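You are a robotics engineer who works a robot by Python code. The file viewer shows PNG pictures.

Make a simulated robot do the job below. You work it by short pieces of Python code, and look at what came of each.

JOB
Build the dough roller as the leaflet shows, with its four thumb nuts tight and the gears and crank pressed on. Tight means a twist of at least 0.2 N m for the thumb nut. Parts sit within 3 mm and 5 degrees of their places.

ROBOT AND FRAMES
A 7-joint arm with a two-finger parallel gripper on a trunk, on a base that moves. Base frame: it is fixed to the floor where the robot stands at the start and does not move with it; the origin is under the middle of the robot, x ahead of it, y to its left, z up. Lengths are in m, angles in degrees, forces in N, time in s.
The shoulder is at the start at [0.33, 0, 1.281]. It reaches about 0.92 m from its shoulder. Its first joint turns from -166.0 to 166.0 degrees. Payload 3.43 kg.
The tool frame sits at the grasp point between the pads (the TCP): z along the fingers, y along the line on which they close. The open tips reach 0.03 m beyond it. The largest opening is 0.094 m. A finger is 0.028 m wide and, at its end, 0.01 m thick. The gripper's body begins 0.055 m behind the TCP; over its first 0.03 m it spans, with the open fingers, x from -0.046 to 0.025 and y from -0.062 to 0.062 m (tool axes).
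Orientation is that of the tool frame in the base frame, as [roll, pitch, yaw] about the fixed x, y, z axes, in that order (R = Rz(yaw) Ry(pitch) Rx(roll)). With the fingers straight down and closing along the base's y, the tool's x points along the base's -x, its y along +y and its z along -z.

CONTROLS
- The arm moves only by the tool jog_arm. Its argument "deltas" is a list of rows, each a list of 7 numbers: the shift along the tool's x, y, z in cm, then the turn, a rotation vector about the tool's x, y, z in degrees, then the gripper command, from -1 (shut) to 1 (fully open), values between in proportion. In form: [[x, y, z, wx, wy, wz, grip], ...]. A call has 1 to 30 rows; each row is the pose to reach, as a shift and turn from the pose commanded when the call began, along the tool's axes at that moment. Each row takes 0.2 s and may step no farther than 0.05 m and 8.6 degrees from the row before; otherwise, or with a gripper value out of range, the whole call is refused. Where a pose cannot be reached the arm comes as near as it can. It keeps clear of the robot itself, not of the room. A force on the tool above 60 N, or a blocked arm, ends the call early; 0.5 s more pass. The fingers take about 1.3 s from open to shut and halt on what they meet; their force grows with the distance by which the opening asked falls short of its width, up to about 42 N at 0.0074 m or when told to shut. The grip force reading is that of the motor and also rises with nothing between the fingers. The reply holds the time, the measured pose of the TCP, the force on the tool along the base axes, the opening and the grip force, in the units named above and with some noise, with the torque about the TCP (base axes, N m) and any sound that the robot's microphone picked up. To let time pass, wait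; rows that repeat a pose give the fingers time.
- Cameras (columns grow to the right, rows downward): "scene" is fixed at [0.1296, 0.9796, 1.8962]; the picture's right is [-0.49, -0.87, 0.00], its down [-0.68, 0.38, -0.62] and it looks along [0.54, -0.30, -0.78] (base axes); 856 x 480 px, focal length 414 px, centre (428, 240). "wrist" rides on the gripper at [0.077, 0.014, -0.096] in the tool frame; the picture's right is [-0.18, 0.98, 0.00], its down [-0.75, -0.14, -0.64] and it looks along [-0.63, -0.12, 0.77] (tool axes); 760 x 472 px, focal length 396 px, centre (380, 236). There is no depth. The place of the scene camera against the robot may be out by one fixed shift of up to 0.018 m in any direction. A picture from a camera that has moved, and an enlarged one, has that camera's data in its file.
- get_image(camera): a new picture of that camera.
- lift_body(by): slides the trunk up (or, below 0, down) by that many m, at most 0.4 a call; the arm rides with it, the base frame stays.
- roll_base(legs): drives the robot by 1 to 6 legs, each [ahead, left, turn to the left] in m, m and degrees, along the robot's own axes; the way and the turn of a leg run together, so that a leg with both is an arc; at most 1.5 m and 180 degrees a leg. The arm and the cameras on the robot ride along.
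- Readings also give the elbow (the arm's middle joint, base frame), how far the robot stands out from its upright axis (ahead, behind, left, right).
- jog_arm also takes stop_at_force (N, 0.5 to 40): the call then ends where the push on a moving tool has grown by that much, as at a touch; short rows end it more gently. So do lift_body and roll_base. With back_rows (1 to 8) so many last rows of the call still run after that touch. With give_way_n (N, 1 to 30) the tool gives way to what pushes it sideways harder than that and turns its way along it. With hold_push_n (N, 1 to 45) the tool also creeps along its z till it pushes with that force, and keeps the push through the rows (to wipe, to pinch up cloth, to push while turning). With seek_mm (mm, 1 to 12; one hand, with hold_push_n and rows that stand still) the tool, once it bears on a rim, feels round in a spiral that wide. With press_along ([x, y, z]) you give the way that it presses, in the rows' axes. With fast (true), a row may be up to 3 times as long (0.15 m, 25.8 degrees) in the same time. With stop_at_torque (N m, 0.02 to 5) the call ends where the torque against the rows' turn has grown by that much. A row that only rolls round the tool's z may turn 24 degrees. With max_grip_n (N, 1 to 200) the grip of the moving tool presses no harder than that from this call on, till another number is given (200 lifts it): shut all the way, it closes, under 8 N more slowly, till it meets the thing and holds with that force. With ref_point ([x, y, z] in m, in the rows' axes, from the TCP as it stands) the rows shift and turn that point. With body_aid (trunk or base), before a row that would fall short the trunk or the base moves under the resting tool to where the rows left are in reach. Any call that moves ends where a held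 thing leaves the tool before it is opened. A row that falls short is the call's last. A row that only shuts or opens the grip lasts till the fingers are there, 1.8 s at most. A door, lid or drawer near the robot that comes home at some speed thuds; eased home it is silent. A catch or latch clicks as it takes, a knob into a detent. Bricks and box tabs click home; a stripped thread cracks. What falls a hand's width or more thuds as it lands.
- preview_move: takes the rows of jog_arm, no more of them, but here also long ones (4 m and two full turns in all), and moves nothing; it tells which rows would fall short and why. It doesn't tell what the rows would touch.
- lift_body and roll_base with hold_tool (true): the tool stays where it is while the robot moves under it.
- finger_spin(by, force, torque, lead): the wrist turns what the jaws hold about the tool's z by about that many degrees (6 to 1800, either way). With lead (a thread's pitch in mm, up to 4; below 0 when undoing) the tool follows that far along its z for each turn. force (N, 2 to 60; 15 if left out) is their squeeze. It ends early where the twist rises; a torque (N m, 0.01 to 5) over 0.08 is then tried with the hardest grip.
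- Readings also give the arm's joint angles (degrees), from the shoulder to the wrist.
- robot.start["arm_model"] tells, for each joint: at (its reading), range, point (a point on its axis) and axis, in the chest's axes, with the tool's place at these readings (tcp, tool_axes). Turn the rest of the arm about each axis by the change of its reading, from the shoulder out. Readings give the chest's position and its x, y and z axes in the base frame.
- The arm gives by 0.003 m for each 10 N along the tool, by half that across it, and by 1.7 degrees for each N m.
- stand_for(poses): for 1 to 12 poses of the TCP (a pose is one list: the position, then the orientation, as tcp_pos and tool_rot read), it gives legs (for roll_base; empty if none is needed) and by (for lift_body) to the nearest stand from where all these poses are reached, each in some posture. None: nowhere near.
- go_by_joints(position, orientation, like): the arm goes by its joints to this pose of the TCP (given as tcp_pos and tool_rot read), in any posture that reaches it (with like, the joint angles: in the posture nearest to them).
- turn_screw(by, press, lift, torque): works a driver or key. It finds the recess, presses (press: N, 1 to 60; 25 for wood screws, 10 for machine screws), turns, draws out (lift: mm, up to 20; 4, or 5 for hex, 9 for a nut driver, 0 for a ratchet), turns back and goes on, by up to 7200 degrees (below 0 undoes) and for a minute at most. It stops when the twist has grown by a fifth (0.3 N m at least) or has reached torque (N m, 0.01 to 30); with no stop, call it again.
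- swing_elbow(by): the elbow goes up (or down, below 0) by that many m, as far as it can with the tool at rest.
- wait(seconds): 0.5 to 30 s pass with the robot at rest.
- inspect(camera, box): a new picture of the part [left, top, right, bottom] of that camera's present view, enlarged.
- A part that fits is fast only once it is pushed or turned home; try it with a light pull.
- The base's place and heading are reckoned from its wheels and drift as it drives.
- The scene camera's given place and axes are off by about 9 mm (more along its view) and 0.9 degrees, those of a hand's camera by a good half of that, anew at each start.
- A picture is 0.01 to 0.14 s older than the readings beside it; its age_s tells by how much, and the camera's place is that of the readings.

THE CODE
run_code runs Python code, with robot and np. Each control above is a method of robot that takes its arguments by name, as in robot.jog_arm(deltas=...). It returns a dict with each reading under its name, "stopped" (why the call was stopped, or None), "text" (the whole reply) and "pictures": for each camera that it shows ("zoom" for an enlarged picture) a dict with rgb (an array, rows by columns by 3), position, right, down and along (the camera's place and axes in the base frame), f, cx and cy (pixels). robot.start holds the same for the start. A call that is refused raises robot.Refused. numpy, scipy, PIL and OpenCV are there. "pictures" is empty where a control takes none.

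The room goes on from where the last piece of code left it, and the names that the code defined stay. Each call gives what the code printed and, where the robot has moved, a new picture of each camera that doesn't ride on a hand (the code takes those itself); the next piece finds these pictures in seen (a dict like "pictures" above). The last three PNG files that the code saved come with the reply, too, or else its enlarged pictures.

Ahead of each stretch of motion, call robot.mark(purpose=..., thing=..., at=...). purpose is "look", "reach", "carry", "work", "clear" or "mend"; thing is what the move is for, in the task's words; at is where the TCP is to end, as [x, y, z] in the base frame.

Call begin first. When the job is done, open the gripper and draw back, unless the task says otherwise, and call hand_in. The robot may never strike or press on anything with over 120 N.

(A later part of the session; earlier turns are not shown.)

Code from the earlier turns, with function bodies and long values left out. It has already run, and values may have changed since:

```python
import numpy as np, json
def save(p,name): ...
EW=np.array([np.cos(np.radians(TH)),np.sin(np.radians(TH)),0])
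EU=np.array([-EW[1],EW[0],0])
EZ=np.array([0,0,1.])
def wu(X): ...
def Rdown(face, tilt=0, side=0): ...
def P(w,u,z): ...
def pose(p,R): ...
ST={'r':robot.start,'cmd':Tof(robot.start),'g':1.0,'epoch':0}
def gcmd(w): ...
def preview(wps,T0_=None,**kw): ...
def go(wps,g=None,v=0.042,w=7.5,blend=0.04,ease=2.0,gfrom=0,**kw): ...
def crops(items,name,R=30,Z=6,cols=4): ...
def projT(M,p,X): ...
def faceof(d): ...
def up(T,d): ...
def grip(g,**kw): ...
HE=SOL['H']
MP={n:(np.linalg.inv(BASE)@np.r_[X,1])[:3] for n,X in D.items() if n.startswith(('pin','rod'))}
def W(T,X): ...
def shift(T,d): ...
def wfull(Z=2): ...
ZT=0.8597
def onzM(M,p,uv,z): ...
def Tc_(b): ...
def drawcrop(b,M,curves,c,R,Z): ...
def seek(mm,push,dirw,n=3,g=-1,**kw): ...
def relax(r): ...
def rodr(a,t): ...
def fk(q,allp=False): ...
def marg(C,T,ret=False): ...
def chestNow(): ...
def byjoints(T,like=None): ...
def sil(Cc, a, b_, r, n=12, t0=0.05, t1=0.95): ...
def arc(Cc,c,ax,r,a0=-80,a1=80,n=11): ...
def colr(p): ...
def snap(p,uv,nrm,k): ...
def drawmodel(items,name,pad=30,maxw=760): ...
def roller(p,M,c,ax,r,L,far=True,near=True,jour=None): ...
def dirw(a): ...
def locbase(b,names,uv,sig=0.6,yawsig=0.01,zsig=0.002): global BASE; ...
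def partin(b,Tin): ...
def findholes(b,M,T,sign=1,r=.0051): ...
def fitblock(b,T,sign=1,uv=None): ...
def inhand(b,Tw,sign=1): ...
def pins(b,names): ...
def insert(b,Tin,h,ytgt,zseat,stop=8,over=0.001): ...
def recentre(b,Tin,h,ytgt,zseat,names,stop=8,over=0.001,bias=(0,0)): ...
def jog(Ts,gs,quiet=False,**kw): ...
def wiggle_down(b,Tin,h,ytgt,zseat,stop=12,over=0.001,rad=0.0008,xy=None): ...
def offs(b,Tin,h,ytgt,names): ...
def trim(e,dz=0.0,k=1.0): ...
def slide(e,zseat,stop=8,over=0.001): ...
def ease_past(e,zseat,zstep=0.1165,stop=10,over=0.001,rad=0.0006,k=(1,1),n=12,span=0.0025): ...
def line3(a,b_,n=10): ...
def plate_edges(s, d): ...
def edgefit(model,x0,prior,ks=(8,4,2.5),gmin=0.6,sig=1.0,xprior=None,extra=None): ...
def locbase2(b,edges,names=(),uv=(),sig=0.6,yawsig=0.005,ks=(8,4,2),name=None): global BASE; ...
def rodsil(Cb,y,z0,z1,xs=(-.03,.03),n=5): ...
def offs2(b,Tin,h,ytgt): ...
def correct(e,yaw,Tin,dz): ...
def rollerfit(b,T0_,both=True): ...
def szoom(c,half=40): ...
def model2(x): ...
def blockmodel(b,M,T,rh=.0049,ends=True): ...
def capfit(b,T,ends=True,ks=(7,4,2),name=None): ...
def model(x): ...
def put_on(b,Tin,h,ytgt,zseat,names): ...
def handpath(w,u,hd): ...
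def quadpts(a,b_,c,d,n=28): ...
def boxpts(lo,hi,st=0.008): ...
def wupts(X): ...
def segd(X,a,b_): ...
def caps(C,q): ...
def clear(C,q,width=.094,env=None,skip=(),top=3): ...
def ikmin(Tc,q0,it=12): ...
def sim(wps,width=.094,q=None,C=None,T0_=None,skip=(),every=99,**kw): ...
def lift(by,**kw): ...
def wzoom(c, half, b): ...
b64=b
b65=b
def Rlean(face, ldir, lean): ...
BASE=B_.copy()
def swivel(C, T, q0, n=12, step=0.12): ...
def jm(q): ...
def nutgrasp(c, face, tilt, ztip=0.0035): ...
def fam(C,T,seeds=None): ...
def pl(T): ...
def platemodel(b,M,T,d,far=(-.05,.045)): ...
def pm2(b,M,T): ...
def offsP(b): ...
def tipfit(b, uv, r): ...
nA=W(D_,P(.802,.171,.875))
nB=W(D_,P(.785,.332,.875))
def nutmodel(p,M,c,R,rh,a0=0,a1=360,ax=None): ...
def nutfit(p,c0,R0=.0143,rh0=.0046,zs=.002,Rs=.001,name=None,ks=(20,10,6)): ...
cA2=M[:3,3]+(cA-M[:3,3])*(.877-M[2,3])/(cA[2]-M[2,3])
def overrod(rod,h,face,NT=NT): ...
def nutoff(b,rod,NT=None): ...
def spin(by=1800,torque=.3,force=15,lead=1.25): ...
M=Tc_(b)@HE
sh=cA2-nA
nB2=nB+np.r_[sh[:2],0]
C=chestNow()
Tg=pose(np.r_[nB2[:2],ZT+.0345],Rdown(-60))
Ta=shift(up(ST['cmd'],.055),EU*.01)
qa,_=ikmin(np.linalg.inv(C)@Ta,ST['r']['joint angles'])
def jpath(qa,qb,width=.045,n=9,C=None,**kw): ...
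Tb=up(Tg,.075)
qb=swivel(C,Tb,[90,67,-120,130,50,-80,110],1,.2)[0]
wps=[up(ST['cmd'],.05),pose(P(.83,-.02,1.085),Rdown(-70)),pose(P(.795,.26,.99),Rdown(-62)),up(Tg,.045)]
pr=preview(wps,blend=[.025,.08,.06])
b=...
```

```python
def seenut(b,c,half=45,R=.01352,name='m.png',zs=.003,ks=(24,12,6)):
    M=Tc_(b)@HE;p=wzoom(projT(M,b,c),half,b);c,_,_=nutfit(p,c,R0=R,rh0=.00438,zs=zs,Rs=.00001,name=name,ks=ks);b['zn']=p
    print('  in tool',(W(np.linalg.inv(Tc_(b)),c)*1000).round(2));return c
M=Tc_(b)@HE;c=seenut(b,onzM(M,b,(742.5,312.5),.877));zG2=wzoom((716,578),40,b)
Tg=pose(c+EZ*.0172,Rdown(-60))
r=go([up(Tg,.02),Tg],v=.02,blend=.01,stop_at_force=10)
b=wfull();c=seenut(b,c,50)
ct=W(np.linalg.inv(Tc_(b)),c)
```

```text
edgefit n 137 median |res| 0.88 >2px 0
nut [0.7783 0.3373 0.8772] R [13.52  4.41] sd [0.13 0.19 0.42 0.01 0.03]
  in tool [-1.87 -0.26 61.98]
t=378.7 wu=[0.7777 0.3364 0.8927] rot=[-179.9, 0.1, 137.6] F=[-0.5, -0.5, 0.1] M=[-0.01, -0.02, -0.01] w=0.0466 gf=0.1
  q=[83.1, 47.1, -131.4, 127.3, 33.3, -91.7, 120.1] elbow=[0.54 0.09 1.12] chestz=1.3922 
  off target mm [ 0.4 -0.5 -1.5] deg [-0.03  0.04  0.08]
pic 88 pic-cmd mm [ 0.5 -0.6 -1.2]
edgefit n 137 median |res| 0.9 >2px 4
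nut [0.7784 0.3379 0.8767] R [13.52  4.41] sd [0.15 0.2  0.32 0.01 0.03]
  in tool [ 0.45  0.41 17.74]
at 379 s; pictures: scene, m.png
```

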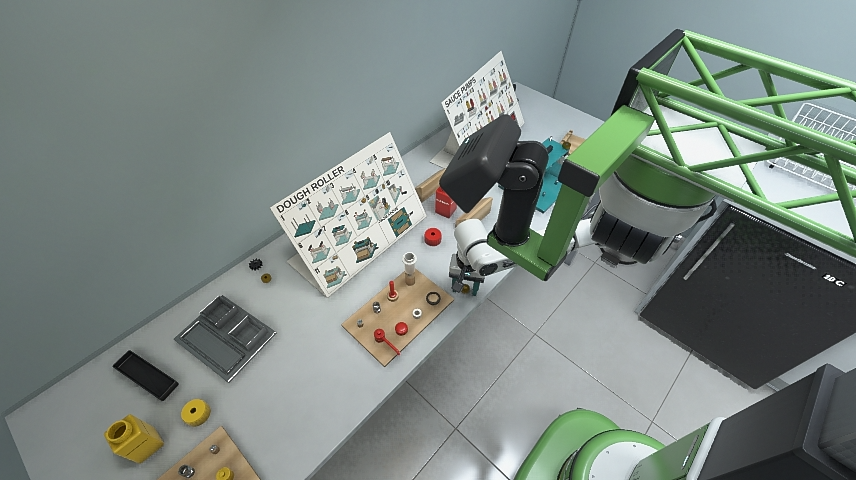

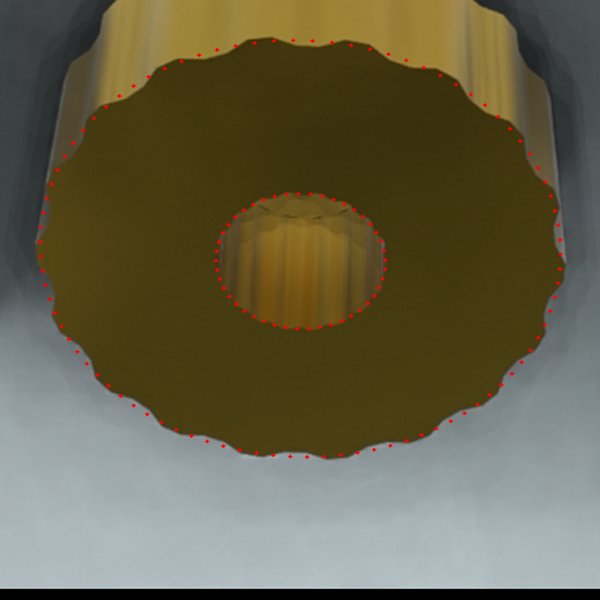

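```python
r=grip(-1)
b=wfull();M=Tc_(b)@HE;p=wzoom(projT(M,b,c),50,b)
def holeinhand(p,c,z):
    M=Tc_(p)@HE;c0=onzM(M,p,projT(M,p,c),z)
    x,sd=edgefit(lambda x:nutmodel(p,M,c0+np.r_[x[:2],0],.0135,x[2])[1:],[0,0,.0044],[.002,.002,.0003],ks=(20,10,6),sig=2,gmin=.15)
    return W(np.linalg.inv(Tc_(p)),c0+np.r_[x[:2],0])
NT=holeinhand(p,c,c[2]);print(NT*1000);NH=.0168
def overrod(rod,h,face):
    R=Rdown(face);return pose(W(BASE,MP['rod'+rod+'_t'])+EZ*(h+NH)-R@NT,R)
Tt=overrod('BL',.025,-45)
wps=[up(ST['cmd'],.045),pose(P(.80,.24,1.0),Rdown(-58)),shift(up(Tt,.012),EU*.05-EW*.012),Tt]
pr=preview(wps,blend=[.025,.08,.02])
robot.mark(purpose='carry',thing='second thumb nut',at=[float(v) for v in overrod('BL',-.012,-45)[:3,3]])
if 'every row' in pr['text'] and r['gripper_width']>.02:
    r=go(wps,blend=[.025,.08,.02])
    b=wfull();save(b,'b.png')
    M=Tc_(b)@HE;nm=['rodBL_t','rodFL_t','rodBR_t','pinBL','pinBR'];pr=projT(M,b,W(BASE,[MP[n] for n in nm]));print(pr);crops([(b,u) for u in pr],'c.png',R=40,Z=4)
```

```text
t=379.6 wu=[0.778  0.3365 0.8931] rot=[-179.9, 0.1, 137.6] F=[-0.8, -1.0, 0.3] M=[0.03, 0.0, -0.03] w=0.0252 gf=42.0
  q=[83.1, 47.1, -131.3, 127.3, 33.4, -91.7, 120.1] elbow=[0.54 0.09 1.12] chestz=1.3922 ['mean force: [0.24, -0.19, 0.38]']
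  off target mm [ 0.6 -0.5 -1.1] deg [-0.03  0.04  0.08]
pic 89 pic-cmd mm [ 0.6 -0.7 -0.9]
edgefit n 46 median |res| 0.39 >2px 1
[ 0.4956 -0.0293 17.7436]
15 every row is in reach
t=383.2 wu=[ 0.8931 -0.0942  1.0756] rot=[-179.9, 0.2, 152.4] F=[0.6, 0.0, -0.5] M=[0.02, -0.01, 0.01] w=0.0252 gf=42.0
  q=[83.4, 76.1, -91.4, 86.1, 76.0, -87.6, 48.2] elbow=[ 0.56 -0.01  1.3 ] chestz=1.3921 
  off target mm [-1.   0.8  0.5] deg [-0.09 -0.06 -0.12]
pic 90 pic-cmd mm [-1.  -0.6  0. ]
[[740.7454 307.4977]
 [459.7913 127.809 ]
 [446.941  684.2975]
 [735.4619 255.9923]
 [625.6763 404.0956]]
at 383 s; pictures: scene, b.png, c.png
```

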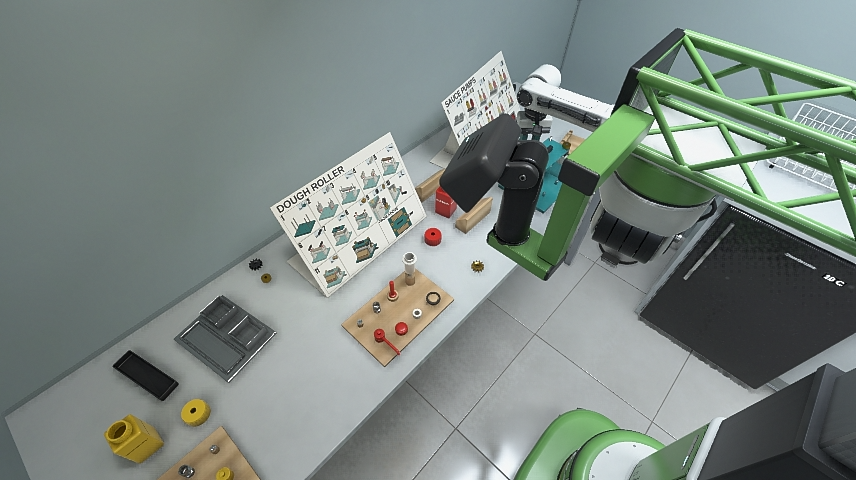

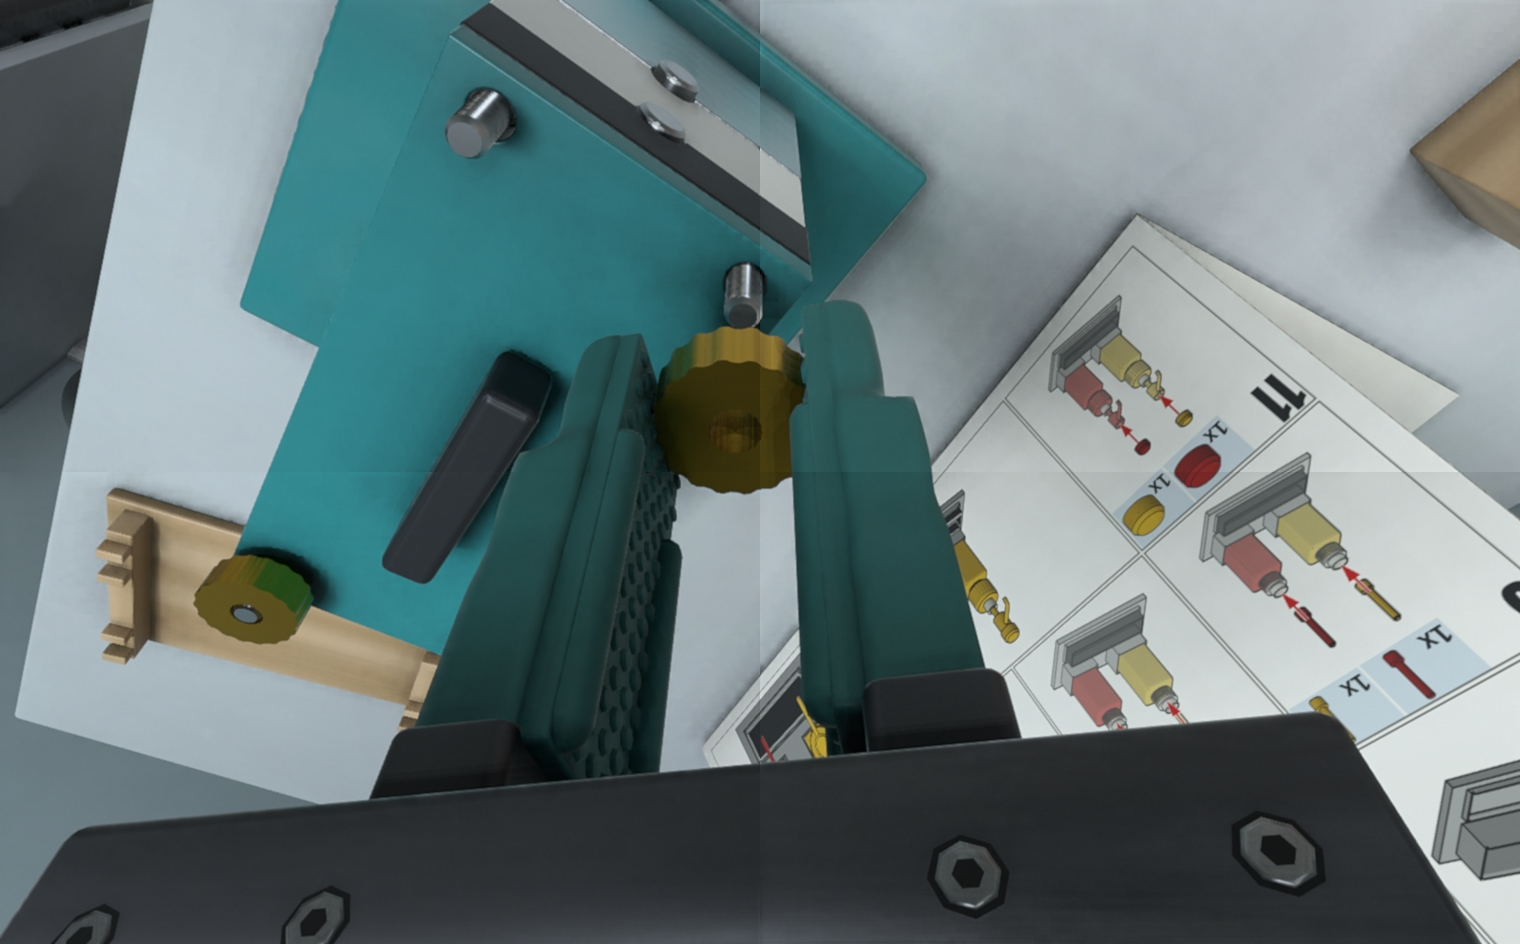

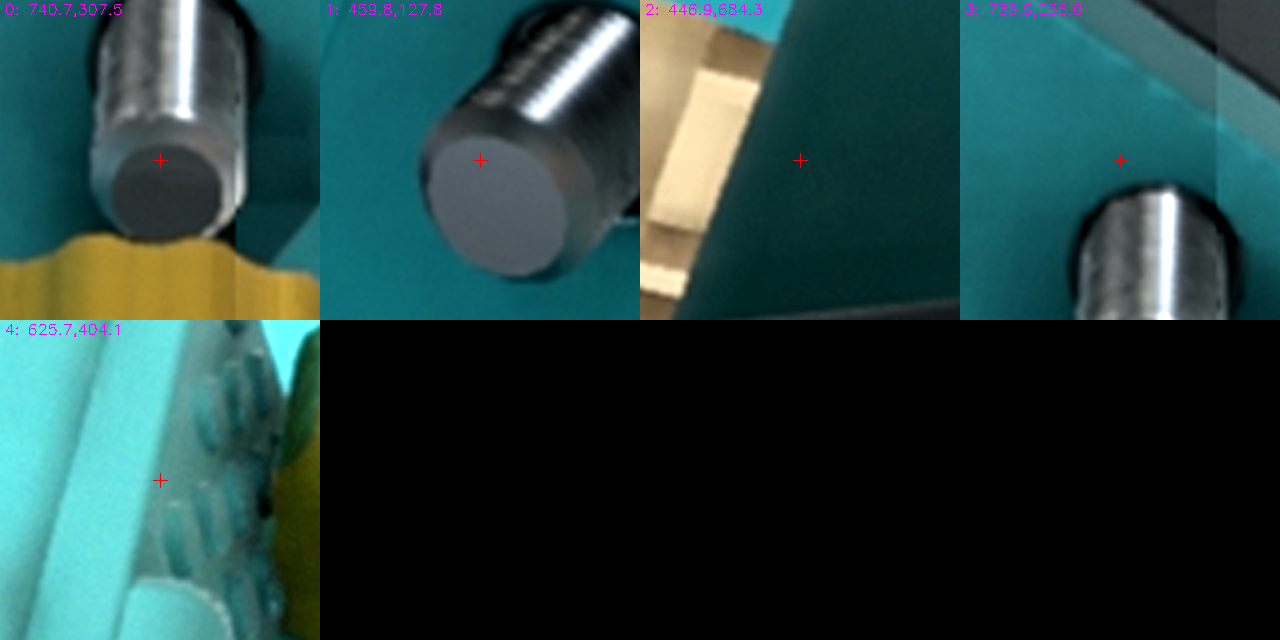

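```python
uv=[(740.75+(166.5-160)/4,307.5+(193-160)/4),tipfit(b,(464,139),17),tipfit(b,(246,613),10)];print(uv)
locbase(b,['rodBL_t','rodFL_t','rodFR_t'],uv,sig=[.4,.6,1],yawsig=.003)
e=nutoff(b,'BL')
def nutdown(e,maxd=.0155):
    T2=shift(ST['cmd'],-e[0]*BASE[:3,0]-e[1]*BASE[:3,1]);z0=T2[2,3]
    ds=np.r_[np.linspace(.004,e[2]-.003,5),e[2]+np.arange(-.001,.0085,.002),e[2]+np.arange(.0085,maxd,.001)]
    r=jog([up(T2,-d) for d in ds],[-1]*len(ds),stop_at_force=4)
    print('nut bottom below tip mm',round((z0-ST['cmd'][2,3]-e[2])*1000,1));return r
if np.abs(e[:2]).max()<.004:
    r=nutdown(e);b=wfull();save(b,'b.png')
```

```text
[(742.375, 315.75), array([464.3734, 138.3698]), array([244.5, 615. ])]
res [ 0.3  0.2 -0.6 -0.   0.5 -0.7  0.1 -0.1  0.1 -0.5  0.5  0.1] base moved mm [ 1.19 -1.2   0.19] yaw -0.08 -> [ 0.8646 -0.1749  0.8786] -0.99
nut bottom - rod tip mm [-1.35  1.22 24.81] axis [-0.03 -0.01]
t=387.4 wu=[ 0.8945 -0.0967  1.0374] rot=[-179.9, 0.1, 152.4] F=[-1.1, -0.4, 0.6] M=[0.04, 0.0, -0.03] w=0.0252 gf=42.2
  q=[82.3, 72.8, -92.9, 82.5, 73.2, -85.0, 46.6] elbow=[ 0.57 -0.    1.28] chestz=1.3921 ["stopped in row 17: the force on the tool changed by as much as was asked; the commanded pose now lies on the row's line, as far along as the tool got"]
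  off target mm [-0.9 -0.4  1.6] deg [-0.04  0.03 -0.12]
nut bottom below tip mm 12.9
pic 91 pic-cmd mm [-1.3 -0.9 -0.4]
at 387 s; pictures: scene, b.png
```

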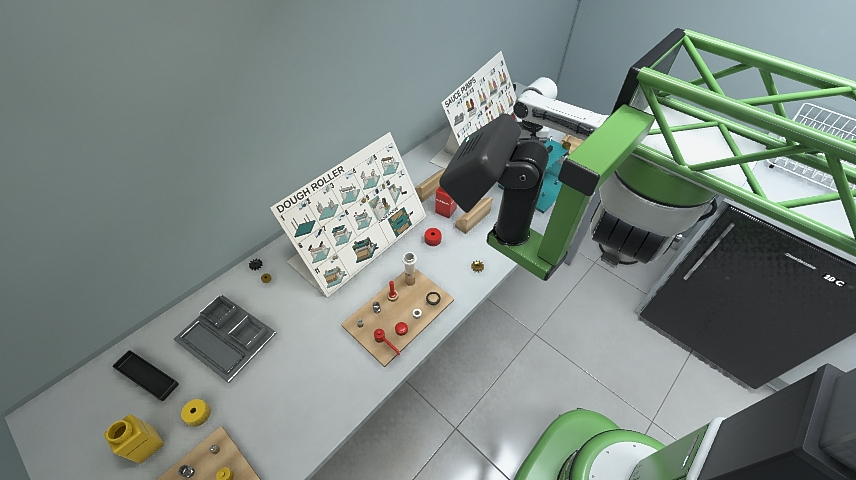

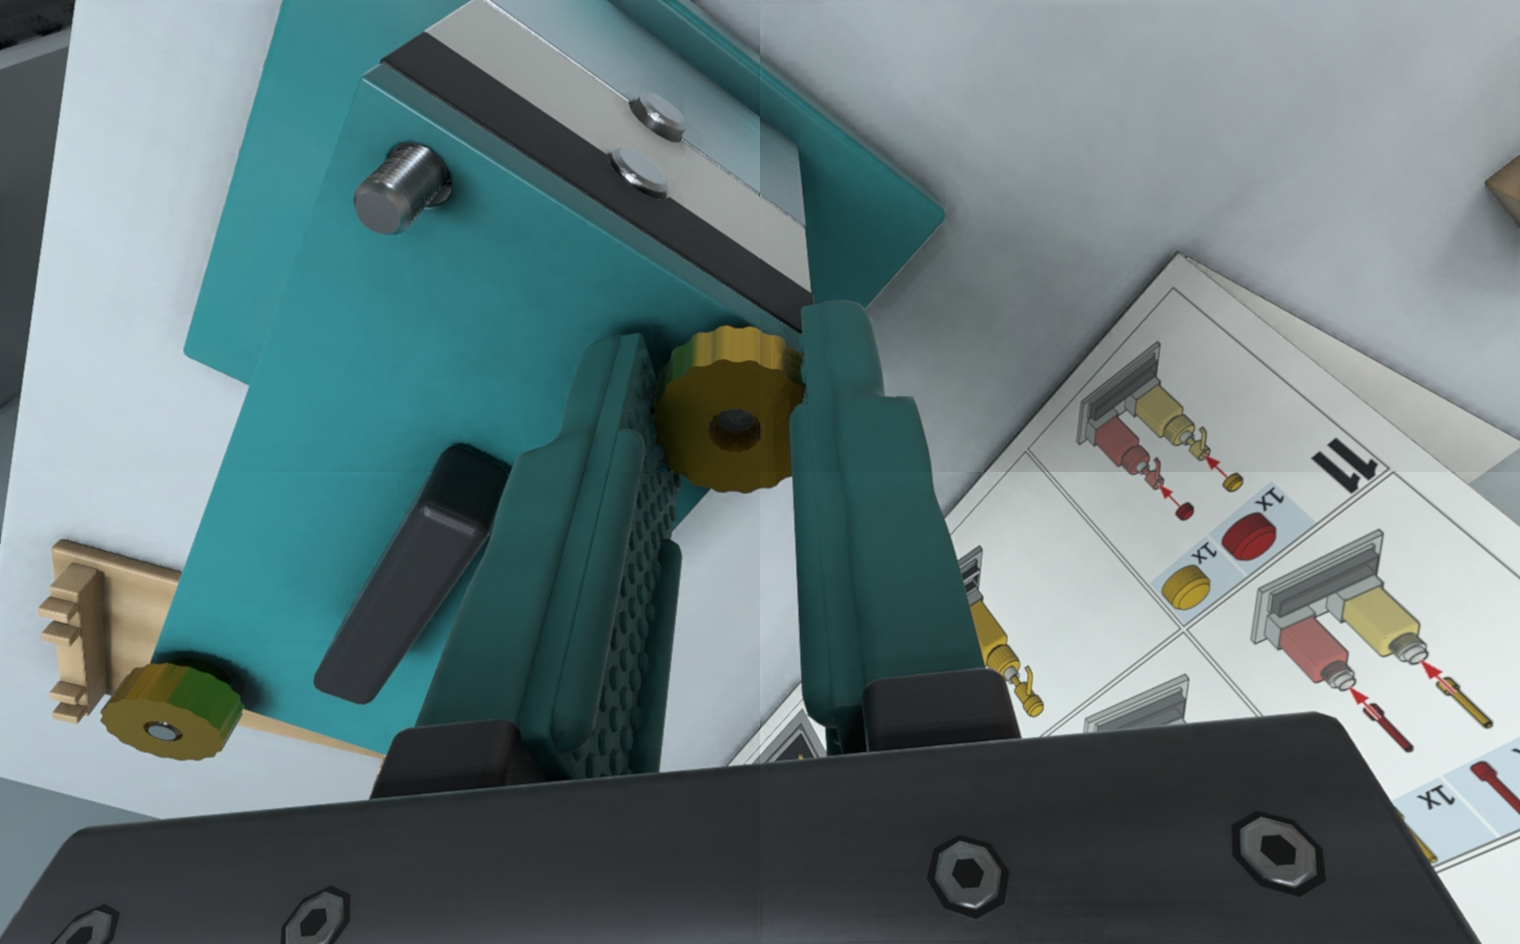

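```python
robot.mark(purpose='work',thing='second thumb nut',at=[float(v) for v in ST['cmd'][:3,3]-EZ*.0035])
r=spin(force=22)
if not r['stopped']: r=spin(720,force=22)
b=wfull();save(b,'b.png')
```

```text
t=446.6 wu=[ 0.8945 -0.098   1.0322] rot=[-179.6, 0.3, -8.0] F=[0.6, -0.9, -1.0] M=[0.02, -0.02, 0.01] w=0.0392 gf=0.0
  q=[24.4, 50.4, 34.1, 63.0, -26.5, -106.7, 149.9] elbow=[0.75 0.2  1.18] chestz=1.3906 ['mean force: [-0.35, -0.2, 0.41]', 'fingers rolled: 1060.0', 'strokes: 7']
sank mm 5.2 facing 154.5
t=489.1 wu=[ 0.8944 -0.0965  1.0324] rot=[179.5, 0.2, 121.9] F=[-0.9, 0.4, -0.2] M=[-0.02, 0.01, 0.01] w=0.0404 gf=0.0
  q=[33.3, 44.7, 13.6, 67.8, -9.9, -110.9, 29.0] elbow=[0.72 0.18 1.15] chestz=1.3906 ['mean force: [-0.38, -0.16, 0.27]', 'fingers rolled: 193.0', 'strokes: 5', 'stopped: the twist at the wrist rose to the torque asked for']
sank mm -0.2 facing -75.6
pic 92 pic-cmd mm [ 0.5 -0.1 -0.3]
at 489 s; pictures: scene, b.png
```

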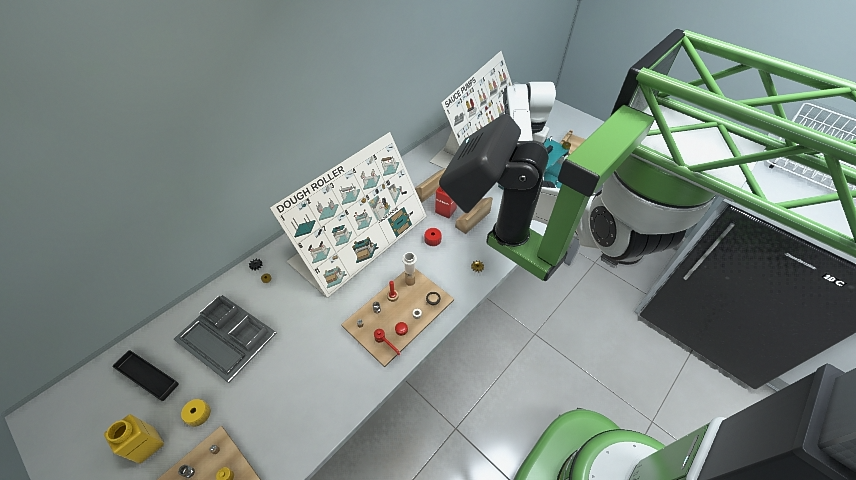

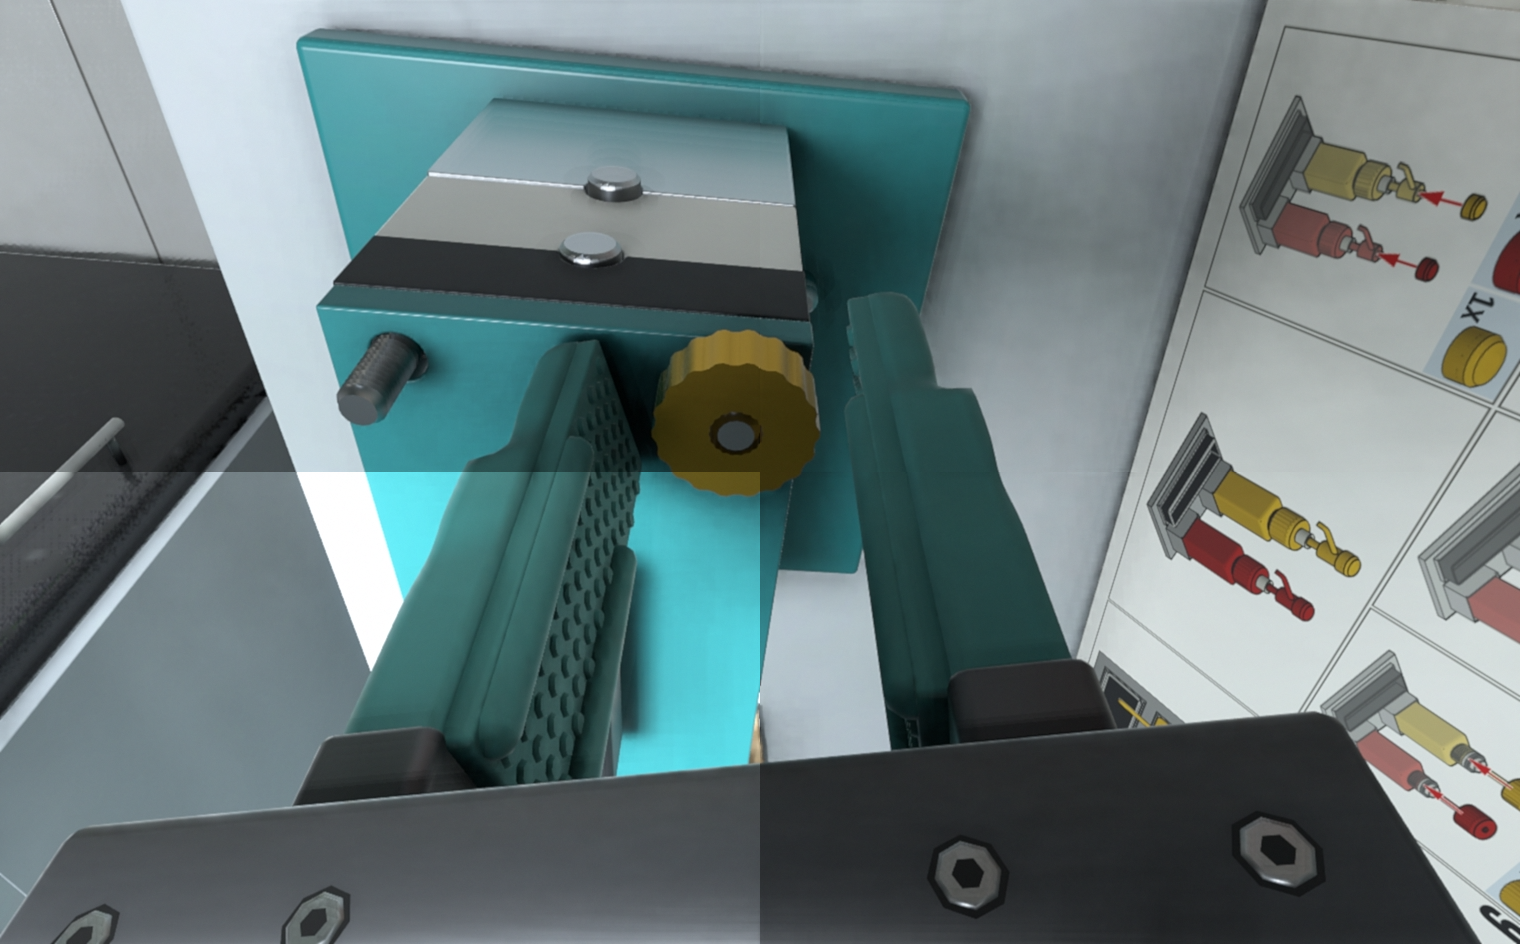

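```python
def jpath(qa,qb,width=.045,n=9,C=None,**kw):
    C=chestNow() if C is None else C
    for s in np.linspace(0,1,n):
        q=qa+(qb-qa)*s;T=C@fk(q);print(wu(T[:3,3]).round(3),round(faceof(-T[:3,0])),'lean',round(np.degrees(np.arccos(min(1,-T[2,2])))),'elbow',wu(W(C,fk(q,True)[1][3])).round(2),clear(C,q,width,top=2,**kw))
C=chestNow()
Ta=pose(ST['cmd'][:3,3]+EZ*.06,Rlean(-76,130,8))
qa,e_=ikmin(np.linalg.inv(C)@Ta,ST['r']['joint angles']);print(qa,e_)
for Tb in[pose(P(.88,.72,1.10),Rdown(0)),pose(P(.85,.2,1.12),Rdown(-40)),pose(P(.85,-.05,1.13),Rdown(-60))]:
    qb=swivel(C,Tb,[40,80,-95,100,85,-85,60],1,.2)[0];print(qb.round(0));jpath(qa,qb)
print(wu(b65['T'][:3,3]),faceof(-b65['T'][:3,0]),wu(b64['T'][:3,3]))
```

```text
[  31.8144   44.4438   13.6472   79.044   -11.5947 -114.1636   28.0596] 2.1129819274171803e-16
[  0.  83. -97. 102.  82. -84. 102.]
[ 0.895 -0.096  1.093] -76 lean 8 elbow [0.72 0.18 1.15] [(0.177, 'finger', 'rampA'), (0.189, 'finger', 'rampA')]
[ 1.027 -0.018  1.174] -67 lean 21 elbow [0.75 0.2  1.18] [(0.126, 'finger', 'leafS'), (0.166, 'finger', 'leafS')]
[1.123 0.109 1.245] -57 lean 30 elbow [0.78 0.22 1.2 ] [(0.129, 'finger', 'leafD'), (0.153, 'finger', 'leafS')]
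[1.172 0.265 1.293] -45 lean 36 elbow [0.8  0.24 1.23] [(0.12, 'finger', 'wall'), (0.133, 'finger', 'leafD')]
[1.17  0.426 1.308] -32 lean 37 elbow [0.82 0.27 1.25] [(0.128, 'finger', 'wall'), (0.143, 'body', 'wall')]
[1.124 0.569 1.289] -19 lean 33 elbow [0.83 0.3  1.28] [(0.142, 'finger', 'leafD'), (0.158, 'finger', 'leafD')]
[1.048 0.671 1.24 ] -8 lean 25 elbow [0.84 0.33 1.3 ] [(0.154, 'finger', 'leafD'), (0.179, 'finger', 'leafD')]
[0.961 0.721 1.172] -1 lean 14 elbow [0.85 0.35 1.32] [(0.146, 'finger', 'pumpparts'), (0.179, 'finger', 'pumpparts')]
[0.88 0.72 1.1 ] 0 lean 0 elbow [0.85 0.38 1.34] [(0.083, 'finger', 'pumpparts'), (0.115, 'finger', 'pumpparts')]
[  80.   88. -101.  135.   80.  -84.   96.]
[ 0.895 -0.096  1.093] -76 lean 8 elbow [0.72 0.18 1.15] [(0.177, 'finger', 'rampA'), (0.189, 'finger', 'rampA')]
[ 0.959 -0.106  1.206] -77 lean 26 elbow [0.72 0.15 1.18] [(0.209, 'finger', 'leafS'), (0.246, 'upper', 'pumpparts')]
[ 1.008 -0.08   1.309] -76 lean 40 elbow [0.72 0.12 1.21] [(0.228, 'finger', 'leafS'), (0.252, 'finger', 'leafS')]
[ 1.043 -0.022  1.379] -71 lean 49 elbow [0.71 0.1  1.24] [(0.245, 'finger', 'wall'), (0.268, 'finger', 'leafS')]
[1.062 0.051 1.402] -62 lean 51 elbow [0.7  0.07 1.26] [(0.227, 'finger', 'wall'), (0.262, 'finger', 'wall')]
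[1.06  0.122 1.372] -49 lean 47 elbow [0.68 0.04 1.29] [(0.23, 'finger', 'wall'), (0.261, 'body', 'wall')]
[1.029 0.172 1.299] -39 lean 35 elbow [0.65 0.02 1.32] [(0.216, 'finger', 'leafD'), (0.232, 'finger', 'leafD')]
[0.96  0.196 1.206] -36 lean 19 elbow [0.62 0.   1.34] [(0.192, 'finger', 'ketchup'), (0.202, 'finger', 'ketchup')]
[0.85 0.2  1.12] -40 lean 0 elbow [ 0.58 -0.01  1.37] [(0.164, 'finger', 'ketchup'), (0.175, 'finger', 'rampA')]
[ 91.  88. -97. 105.  86. -84.  74.]
[ 0.895 -0.096  1.093] -76 lean 8 elbow [0.72 0.18 1.15] [(0.177, 'finger', 'rampA'), (0.189, 'finger', 'rampA')]
[ 0.948 -0.119  1.183] -75 lean 22 elbow [0.72 0.15 1.18] [(0.209, 'finger', 'leafS'), (0.249, 'body', 'leafS')]
[ 0.987 -0.121  1.264] -72 lean 32 elbow [0.71 0.11 1.21] [(0.218, 'finger', 'leafS'), (0.256, 'finger', 'leafS')]
[ 1.014 -0.104  1.321] -67 lean 39 elbow [0.69 0.08 1.24] [(0.235, 'finger', 'leafS'), (0.259, 'finger', 'leafS')]
[ 1.029 -0.079  1.341] -61 lean 40 elbow [0.67 0.05 1.27] [(0.24, 'finger', 'leafS'), (0.258, 'finger', 'leafS')]
[ 1.027 -0.057  1.323] -54 lean 36 elbow [0.64 0.02 1.29] [(0.225, 'finger', 'leafS'), (0.247, 'finger', 'leafS')]
[ 1.    -0.046  1.273] -51 lean 27 elbow [ 0.6  -0.    1.32] [(0.204, 'finger', 'leafS'), (0.237, 'finger', 'leafS')]
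[ 0.942 -0.046  1.203] -52 lean 15 elbow [ 0.56 -0.02  1.35] [(0.214, 'finger', 'leafS'), (0.22, 'finger', 'ketchup')]
[ 0.85 -0.05  1.13] -60 lean 0 elbow [ 0.51 -0.03  1.37] [(0.187, 'finger', 'rampA'), (0.202, 'finger', 'ketchup')]
[1.1607 0.7039 0.9002] 17.211771446894954 [1.167  0.6998 0.9659]
at 489 s; pictures: none, as the robot has not moved
```

```python
q0=np.array(ST['r']['joint angles'])
for q in sorted(swivel(C,Ta,qa,6,.15),key=lambda q:q[2]): print(q.round(0),wu(W(C,fk(q,True)[1][3])).round(3))
for wps in([Ta,pose(P(.97,.2,1.10),Rlean(-20,0,-20)),pose(P(.90,.72,1.10),Rlean(15,40,-10))],
           [Ta,pose(P(.93,.0,1.09),Rlean(10,130,12))],
           [Ta,pose(P(.98,-.08,1.09),Rlean(20,130,10))],
           [Ta,pose(P(.98,-.08,1.09),Rlean(20,-130,20))],
           [Ta,pose(P(.98,-.08,1.09),Rlean(20,40,20))]):
    sim(wps,width=.045,blend=.05,every=4)
```

```text
-23. -111.   20.] [0.747 0.206 1.168]
[  21.   50.   34.   76.  -28. -109.   18.] [0.758 0.214 1.177]
[  19.   52.   40.   75.  -32. -107.   15.] [0.768 0.221 1.186]
[  16.   55.   45.   74.  -37. -105.   12.] [0.778 0.228 1.197]
[  14.   57.   51.   73.  -42. -103.   10.] [0.788 0.234 1.209]
[  13.   60.   56.   72.  -46. -100.    7.] [0.797 0.239 1.222]
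[ 11.  63.  62.  72. -51. -97.   5.] [0.806 0.244 1.236]
[ 10.  66.  67.  71. -56. -94.   3.] [0.814 0.248 1.251]
2 [  28.   41.   14.   85.  -11. -115.   25.] 0.006 [(0.16, 'finger', 'rampA'), (0.169, 'finger', 'ketchup'), (0.169, 'finger', 'rampA')]
3 [  24.   38.   15.   92.  -10. -115.   21.] 0.016 [(0.139, 'finger', 'ketchup'), (0.149, 'finger', 'rampA'), (0.154, 'finger', 'rampA')]
4 [  18.   36.   17.   97.  -10. -115.   17.] 0.023 [(0.112, 'finger', 'ketchup'), (0.132, 'upper', 'pumpparts'), (0.136, 'elbow', 'pumpparts')]
5 [  13.   34.   19.  101.   -9. -115.   13.] 0.028 [(0.095, 'finger', 'ketchup'), (0.113, 'upper', 'pumpparts'), (0.117, 'elbow', 'pumpparts')]
6 [   8.   32.   20.  105.   -9. -115.   10.] 0.03 [(0.092, 'finger', 'ketchup'), (0.096, 'upper', 'pumpparts'), (0.1, 'elbow', 'pumpparts')]
7 [   3.   31.   21.  108.   -8. -115.    7.] 0.031 [(0.085, 'upper', 'pumpparts'), (0.089, 'elbow', 'pumpparts'), (0.092, 'finger', 'ketchup')]
8 [  -2.   29.   21.  110.   -7. -115.    5.] 0.03 [(0.077, 'upper', 'pumpparts'), (0.081, 'elbow', 'pumpparts'), (0.091, 'finger', 'ketchup')]
9 [  -7.   28.   22.  113.   -6. -115.    3.] 0.031 [(0.073, 'upper', 'pumpparts'), (0.074, 'elbow', 'pumpparts'), (0.089, 'finger', 'ketchup')]
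10 [ -12.   27.   22.  115.   -7. -115.    3.] 0.038 [(0.07, 'elbow', 'pumpparts'), (0.072, 'upper', 'pumpparts'), (0.098, 'finger', 'ketchup')]
11 [ -19.   26.   23.  117.   -9. -115.    4.] 0.046 [(0.07, 'elbow', 'pumpparts'), (0.076, 'upper', 'pumpparts'), (0.096, 'fore', 'pumpparts')]
12 [ -26.   26.   25.  118.  -11. -115.    5.] 0.052 [(0.073, 'elbow', 'pumpparts'), (0.082, 'upper', 'pumpparts'), (0.096, 'fore', 'pumpparts')]
13 [ -34.   27.   29.  118.  -14. -115.    5.] 0.055 [(0.079, 'elbow', 'pumpparts'), (0.089, 'upper', 'pumpparts'), (0.097, 'finger', 'pumpparts')]
14 [ -42.   28.   34.  117.  -17. -115.    4.] 0.053 [(0.087, 'elbow', 'pumpparts'), (0.089, 'finger', 'pumpparts'), (0.094, 'finger', 'pumpparts')]
15 [ -52.   31.   40.  115.  -23. -115.    2.] 0.044 [(0.083, 'finger', 'pumpparts'), (0.089, 'finger', 'pumpparts'), (0.098, 'elbow', 'pumpparts')]
16 [ -60.   35.   47.  113.  -28. -115.   -1.] 0.029 [(0.079, 'finger', 'pumpparts'), (0.084, 'finger', 'pumpparts'), (0.114, 'elbow', 'pumpparts')]
17 [ -67.   39.   50.  110.  -33. -115.   -2.] 0.014 [(0.077, 'finger', 'pumpparts'), (0.081, 'finger', 'pumpparts'), (0.128, 'elbow', 'pumpparts')]
18 [ -70.   41.   51.  106.  -34. -115.   -1.] 0.004 [(0.075, 'finger', 'pumpparts'), (0.08, 'finger', 'pumpparts'), (0.138, 'elbow', 'pumpparts')]
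19 [ -73.   43.   49.  103.  -35. -115.    1.] 0.0 [(0.075, 'finger', 'pumpparts'), (0.08, 'finger', 'pumpparts'), (0.147, 'elbow', 'pumpparts')]
23 [ -76.   49.   45.   87.  -34. -111.    8.] 0.0 [(0.079, 'finger', 'pumpparts'), (0.114, 'finger', 'pumpparts'), (0.155, 'body', 'pumpparts')]
rows 24 worst (0.07, 'elbow', 'pumpparts', 10) end q [ -76.   49.   45.   87.  -34. -111.    8.] elbow [0.58 0.62 1.17] [(0.079, 'finger', 'pumpparts'), (0.114, 'finger', 'pumpparts'), (0.155, 'body', 'pumpparts')]
3 [  32.   42.   10.   81.  -10. -115.   16.] 0.0 [(0.157, 'finger', 'rampA'), (0.176, 'finger', 'ketchup'), (0.178, 'finger', 'rampA')]
4 [  32.   41.    9.   83.   -9. -115.   11.] 0.004 [(0.154, 'finger', 'rampA'), (0.169, 'finger', 'ketchup'), (0.177, 'finger', 'rampA')]
5 [  31.   41.    8.   85.   -9. -115.    5.] 0.006 [(0.15, 'finger', 'rampA'), (0.162, 'finger', 'ketchup'), (0.176, 'finger', 'rampA')]
6 [  31.   40.    7.   86.   -8. -115.   -1.] 0.008 [(0.146, 'finger', 'rampA'), (0.155, 'finger', 'ketchup'), (0.174, 'finger', 'rampA')]
7 [  30.   39.    6.   87.   -8. -115.   -7.] 0.01 [(0.142, 'finger', 'rampA'), (0.149, 'finger', 'ketchup'), (0.171, 'finger', 'rampA')]
8 [  30.   38.    6.   89.   -8. -115.  -13.] 0.011 [(0.138, 'finger', 'rampA'), (0.143, 'finger', 'ketchup'), (0.169, 'finger', 'rampA')]
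9 [  29.   38.    5.   90.   -8. -115.  -19.] 0.012 [(0.135, 'finger', 'rampA'), (0.136, 'finger', 'ketchup'), (0.166, 'finger', 'rampA')]
10 [  29.   37.    5.   91.   -8. -115.  -25.] 0.013 [(0.128, 'finger', 'ketchup'), (0.133, 'finger', 'rampA'), (0.164, 'finger', 'rampA')]
11 [  28.   36.    4.   92.   -7. -115.  -32.] 0.014 [(0.12, 'finger', 'ketchup'), (0.131, 'finger', 'rampA'), (0.161, 'upper', 'pumpparts')]
12 [  27.   36.    4.   93.   -7. -115.  -38.] 0.014 [(0.114, 'finger', 'ketchup'), (0.13, 'finger', 'rampA'), (0.157, 'upper', 'pumpparts')]
13 [  27.   36.    4.   93.   -7. -115.  -42.] 0.015 [(0.109, 'finger', 'ketchup'), (0.129, 'finger', 'rampA'), (0.154, 'upper', 'pumpparts')]
14 [  26.   35.    5.   93.   -8. -115.  -44.] 0.014 [(0.108, 'finger', 'ketchup'), (0.128, 'finger', 'rampA'), (0.151, 'upper', 'pumpparts')]
rows 15 worst (0.108, 'finger', 'ketchup', 14) end q [  26.   35.    5.   93.   -8. -115.  -44.] elbow [0.7  0.23 1.11] [(0.108, 'finger', 'ketchup'), (0.128, 'finger', 'rampA'), (0.151, 'upper', 'pumpparts')]
3 [  33.   45.   10.   77.   -9. -113.   16.] 0.0 [(0.165, 'finger', 'rampA'), (0.185, 'finger', 'ketchup'), (0.186, 'finger', 'rampA')]
7 [  36.   46.    2.   75.   -4. -112.   -8.] 0.0 [(0.158, 'finger', 'rampA'), (0.172, 'finger', 'ketchup'), (0.172, 'finger', 'leafS')]
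11 [  38.   47.   -5.   72.    1. -109.  -32.] 0.0 [(0.154, 'finger', 'rampA'), (0.16, 'finger', 'leafS'), (0.163, 'finger', 'ketchup')]
15 [  39.   49.  -11.   69.    5. -107.  -50.] 0.0 [(0.148, 'finger', 'leafS'), (0.153, 'finger', 'leafS'), (0.153, 'finger', 'rampA')]
rows 16 worst (0.139, 'finger', 'rampA', 0) end q [  39.   49.  -11.   69.    5. -107.  -50.] elbow [0.72 0.16 1.17] [(0.148, 'finger', 'leafS'), (0.153, 'finger', 'leafS'), (0.153, 'finger', 'rampA')]
3 [  33.   45.   12.   78.   -6. -113.   15.] 0.0 [(0.166, 'finger', 'rampA'), (0.184, 'finger', 'rampA'), (0.185, 'finger', 'ketchup')]
7 [  36.   46.    8.   76.    5. -113.   -9.] 0.0 [(0.162, 'finger', 'rampA'), (0.17, 'finger', 'ketchup'), (0.173, 'finger', 'leafS')]
11 [  39.   51.    4.   67.   15. -113.  -33.] 0.0 [(0.159, 'finger', 'rampA'), (0.162, 'finger', 'ketchup'), (0.164, 'finger', 'leafS')]
15 [  42.   56.   -1.   57.   23. -111.  -53.] 0.0 [(0.139, 'finger', 'leafS'), (0.155, 'finger', 'ketchup'), (0.156, 'finger', 'leafS')]
rows 16 worst (0.139, 'finger', 'rampA', 0) end q [  42.   56.   -1.   57.   23. -111.  -53.] elbow [0.73 0.13 1.21] [(0.139, 'finger', 'leafS'), (0.155, 'finger', 'ketchup'), (0.156, 'finger', 'leafS')]
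3 [  34.   47.    8.   72.  -10. -115.   15.] 0.0 [(0.163, 'finger', 'rampA'), (0.184, 'finger', 'ketchup'), (0.187, 'finger', 'rampA')]
4 [  34.   48.    6.   70.   -9. -115.   10.] 0.003 [(0.162, 'finger', 'rampA'), (0.181, 'finger', 'ketchup'), (0.184, 'finger', 'leafS')]
5 [  35.   49.    4.   67.   -9. -115.    4.] 0.003 [(0.161, 'finger', 'rampA'), (0.178, 'finger', 'ketchup'), (0.18, 'finger', 'leafS')]
6 [  35.   51.    2.   64.   -9. -115.   -2.] 0.003 [(0.159, 'finger', 'rampA'), (0.175, 'finger', 'ketchup'), (0.176, 'body', 'leafS')]
7 [  35.   52.    0.   62.   -8. -115.   -8.] 0.002 [(0.158, 'finger', 'rampA'), (0.169, 'body', 'leafS'), (0.173, 'finger', 'ketchup')]
11 [  36.   56.  -10.   51.   -6. -113.  -31.] 0.0 [(0.154, 'finger', 'rampA'), (0.155, 'body', 'leafS'), (0.163, 'finger', 'ketchup')]
15 [  35.   59.  -17.   44.   -4. -110.  -48.] 0.0 [(0.136, 'body', 'leafS'), (0.152, 'finger', 'rampA'), (0.155, 'finger', 'leafS')]
rows 16 worst (0.136, 'body', 'leafS', 15) end q [  35.   59.  -17.   44.   -4. -110.  -48.] elbow [0.76 0.16 1.23] [(0.136, 'body', 'leafS'), (0.152, 'finger', 'rampA'), (0.155, 'finger', 'leafS')]
at 489 s; pictures: none, as the robot has not moved
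```

```python
Tb=pose(P(.985,-.075,1.09),Rlean(30,110,8))
qb=sim([Ta,Tb],width=.045,blend=.05)
for q in sorted(swivel(C,Tb,qb,4,.15),key=lambda q:q[2]): print(q.round(0),wu(W(C,fk(q,True)[1][3])).round(3))
```

```text
rows 17 worst (0.138, 'finger', 'leafS', 16) end q [  40.   51.  -14.   65.    6. -109.  -58.] elbow [0.73 0.15 1.18] [(0.138, 'finger', 'leafS'), (0.147, 'body', 'leafS'), (0.15, 'finger', 'rampA')]
[  50.   52.  -34.   69.   22. -108.  -48.] [0.697 0.117 1.188]
[  47.   51.  -28.   68.   17. -109.  -51.] [0.705 0.127 1.185]
[  44.   51.  -22.   67.   12. -109.  -54.] [0.714 0.138 1.184]
[  41.   51.  -16.   66.    8. -109.  -57.] [0.722 0.148 1.183]
[  38.   51.  -11.   65.    3. -109.  -60.] [0.731 0.158 1.184]
[  35.   51.   -5.   63.   -1. -108.  -62.] [0.739 0.167 1.186]
[  32.   51.    1.   62.   -6. -107.  -65.] [0.747 0.177 1.189]
[  29.   52.    7.   61.  -11. -107.  -67.] [0.755 0.185 1.193]
[  26.   53.   13.   60.  -16. -105.  -70.] [0.763 0.194 1.198]
at 489 s; pictures: none, as the robot has not moved
```

```python
Ta=pose(ST['cmd'][:3,3]+EZ*.075,Rlean(-72,130,12))
qa,e_=ikmin(np.linalg.inv(C)@Ta,ST['r']['joint angles']);print(qa,e_)
Tb=pose(P(.88,.08,1.15),Rlean(-35,0,-10))
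F_=swivel(C,Tb,[70,75,-85,110,75,-85,60],3,.15);qb=min(F_,key=lambda q:abs(q[2]+85));print(qb.round(0));jpath(qa,qb)
robot.mark(purpose='clear',thing='second thumb nut',at=[float(v) for v in Ta[:3,3]])
r=go([up(ST['cmd'],.035),Ta],blend=.02)
```

```text
[  31.6489   43.3199   12.9319   83.5583  -11.4339 -113.6524   24.1151] 2.0235218447938794e-16
[ 90.  72. -86. 125.  72. -95.  67.]
[ 0.895 -0.096  1.108] -72 lean 12 elbow [0.72 0.19 1.15] [(0.189, 'finger', 'rampA'), (0.201, 'upper', 'pumpparts')]
[ 0.932 -0.112  1.187] -72 lean 24 elbow [0.71 0.16 1.16] [(0.225, 'finger', 'leafS'), (0.238, 'upper', 'pumpparts')]
[ 0.96  -0.109  1.257] -70 lean 34 elbow [0.7  0.12 1.18] [(0.235, 'finger', 'leafS'), (0.261, 'upper', 'table')]
[ 0.981 -0.087  1.308] -65 lean 41 elbow [0.68 0.09 1.2 ] [(0.246, 'finger', 'leafS'), (0.276, 'finger', 'leafS')]
[ 0.995 -0.054  1.33 ] -58 lean 43 elbow [0.66 0.07 1.22] [(0.25, 'finger', 'leafS'), (0.273, 'finger', 'leafS')]
[ 0.997 -0.016  1.32 ] -49 lean 40 elbow [0.63 0.04 1.23] [(0.246, 'finger', 'leafS'), (0.262, 'finger', 'leafS')]
[0.983 0.021 1.281] -41 lean 34 elbow [0.6  0.02 1.25] [(0.234, 'finger', 'leafS'), (0.247, 'finger', 'leafS')]
[0.945 0.052 1.22 ] -36 lean 23 elbow [0.56 0.   1.26] [(0.209, 'finger', 'ketchup'), (0.216, 'finger', 'ketchup')]
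[0.88 0.08 1.15] -35 lean 10 elbow [ 0.52 -0.01  1.28] [(0.162, 'finger', 'ketchup'), (0.181, 'finger', 'ketchup')]
t=490.5 wu=[ 0.8937 -0.0965  1.1084] rot=[175.3, 11.2, 125.5] F=[-0.5, 0.2, 0.6] M=[0.0, -0.01, 0.0] w=0.0404 gf=0.0
  q=[31.6, 43.0, 13.0, 84.2, -11.3, -113.8, 23.8] elbow=[0.72 0.19 1.15] chestz=1.3906 
  off target mm [-0.7  0.1  1.1] deg [ 0.11 -0.13  0.47]
at 491 s; pictures: scene
```

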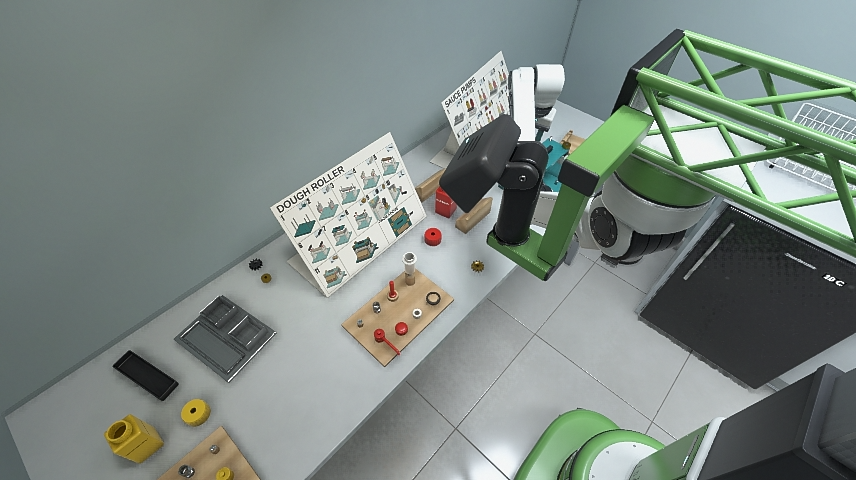

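```python
qa=np.array(ST['r']['joint angles'])
def bulge(qa,qb):
    X=np.array([(C@fk(qa+(qb-qa)*s))[:3,3] for s in np.linspace(0,1,11)]);return segd(X,X[0],X[-1]).max()
Tl=pose(P(.885,.73,1.085),Rdown(17))
for Tb in[pose(P(.88,.15,1.17),Rlean(-25,0,-5)),pose(P(.90,.3,1.17),Rlean(-15,0,-8)),pose(P(.88,.08,1.2),Rlean(-35,0,-15))]:
    F_=swivel(C,Tb,[70,75,-85,110,75,-85,60],4,.12)
    for t in(-70,-85,-95):
        qb=min(F_,key=lambda q:abs(q[2]-t));print(wu(Tb[:3,3]).round(2),qb.round(0),'bulge',bulge(qa,qb).round(3));sim([Tl],q=qb,T0_=Tb,width=.045)
```

```text
[0.88 0.15 1.17] [  82.   72.  -83.  130.   77. -104.   69.] bulge 0.231
rows 16 worst (0.069, 'finger', 'pumpparts', 14) end q [ -2.  71. -87.  98.  71. -96.  81.] elbow [0.83 0.39 1.27] [(0.071, 'finger', 'pumpparts'), (0.109, 'finger', 'pumpparts'), (0.15, 'body', 'pumpparts')]
[0.88 0.15 1.17] [ 82.  76. -85. 130.  78. -99.  70.] bulge 0.251
rows 16 worst (0.069, 'finger', 'pumpparts', 14) end q [ -2.  73. -89.  98.  73. -93.  82.] elbow [0.84 0.39 1.28] [(0.071, 'finger', 'pumpparts'), (0.109, 'finger', 'pumpparts'), (0.15, 'body', 'pumpparts')]
[0.88 0.15 1.17] [ 83.  92. -95. 130.  85. -81.  73.] bulge 0.329
rows 16 worst (0.069, 'finger', 'pumpparts', 14) end q [ -2.  82. -98.  98.  81. -83.  84.] elbow [0.85 0.39 1.34] [(0.071, 'finger', 'pumpparts'), (0.109, 'finger', 'pumpparts'), (0.15, 'body', 'pumpparts')]
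[0.9  0.3  1.17] [  64.   71.  -85.  136.   73. -104.   82.] bulge 0.255
rows 13 worst (0.07, 'finger', 'pumpparts', 11) end q [ -2.  71. -87.  98.  71. -95.  81.] elbow [0.83 0.39 1.27] [(0.071, 'finger', 'pumpparts'), (0.109, 'finger', 'pumpparts'), (0.15, 'body', 'pumpparts')]
[0.9  0.3  1.17] [  64.   71.  -85.  136.   73. -104.   82.] bulge 0.255
rows 13 worst (0.07, 'finger', 'pumpparts', 11) end q [ -2.  71. -87.  98.  71. -95.  81.] elbow [0.83 0.39 1.27] [(0.071, 'finger', 'pumpparts'), (0.109, 'finger', 'pumpparts'), (0.15, 'body', 'pumpparts')]
[0.9  0.3  1.17] [ 65.  88. -94. 137.  78. -86.  87.] bulge 0.334
rows 13 worst (0.07, 'finger', 'pumpparts', 11) end q [ -2.  81. -97.  98.  80. -85.  84.] elbow [0.85 0.39 1.33] [(0.071, 'finger', 'pumpparts'), (0.109, 'finger', 'pumpparts'), (0.15, 'body', 'pumpparts')]
[0.88 0.08 1.2 ] [  89.   68.  -76.  128.   72. -101.   67.] bulge 0.201
rows 18 worst (0.069, 'finger', 'pumpparts', 16) end q [ -2.  69. -86.  98.  70. -97.  80.] elbow [0.83 0.39 1.26] [(0.071, 'finger', 'pumpparts'), (0.109, 'finger', 'pumpparts'), (0.15, 'body', 'pumpparts')]
[0.88 0.08 1.2 ] [ 92.  80. -84. 128.  77. -88.  70.] bulge 0.256
rows 18 worst (0.069, 'finger', 'pumpparts', 16) end q [ -1.  76. -92.  98.  76. -90.  83.] elbow [0.84 0.39 1.3 ] [(0.071, 'finger', 'pumpparts'), (0.109, 'finger', 'pumpparts'), (0.15, 'body', 'pumpparts')]
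[0.88 0.08 1.2 ] [ 93.  97. -95. 129.  83. -70.  73.] bulge 0.322
rows 18 worst (0.069, 'finger', 'pumpparts', 16) end q [  -2.   85. -101.   98.   84.  -80.   84.] elbow [0.85 0.39 1.35] [(0.071, 'finger', 'pumpparts'), (0.109, 'finger', 'pumpparts'), (0.15, 'body', 'pumpparts')]
at 491 s; pictures: none, as the robot has not moved
```

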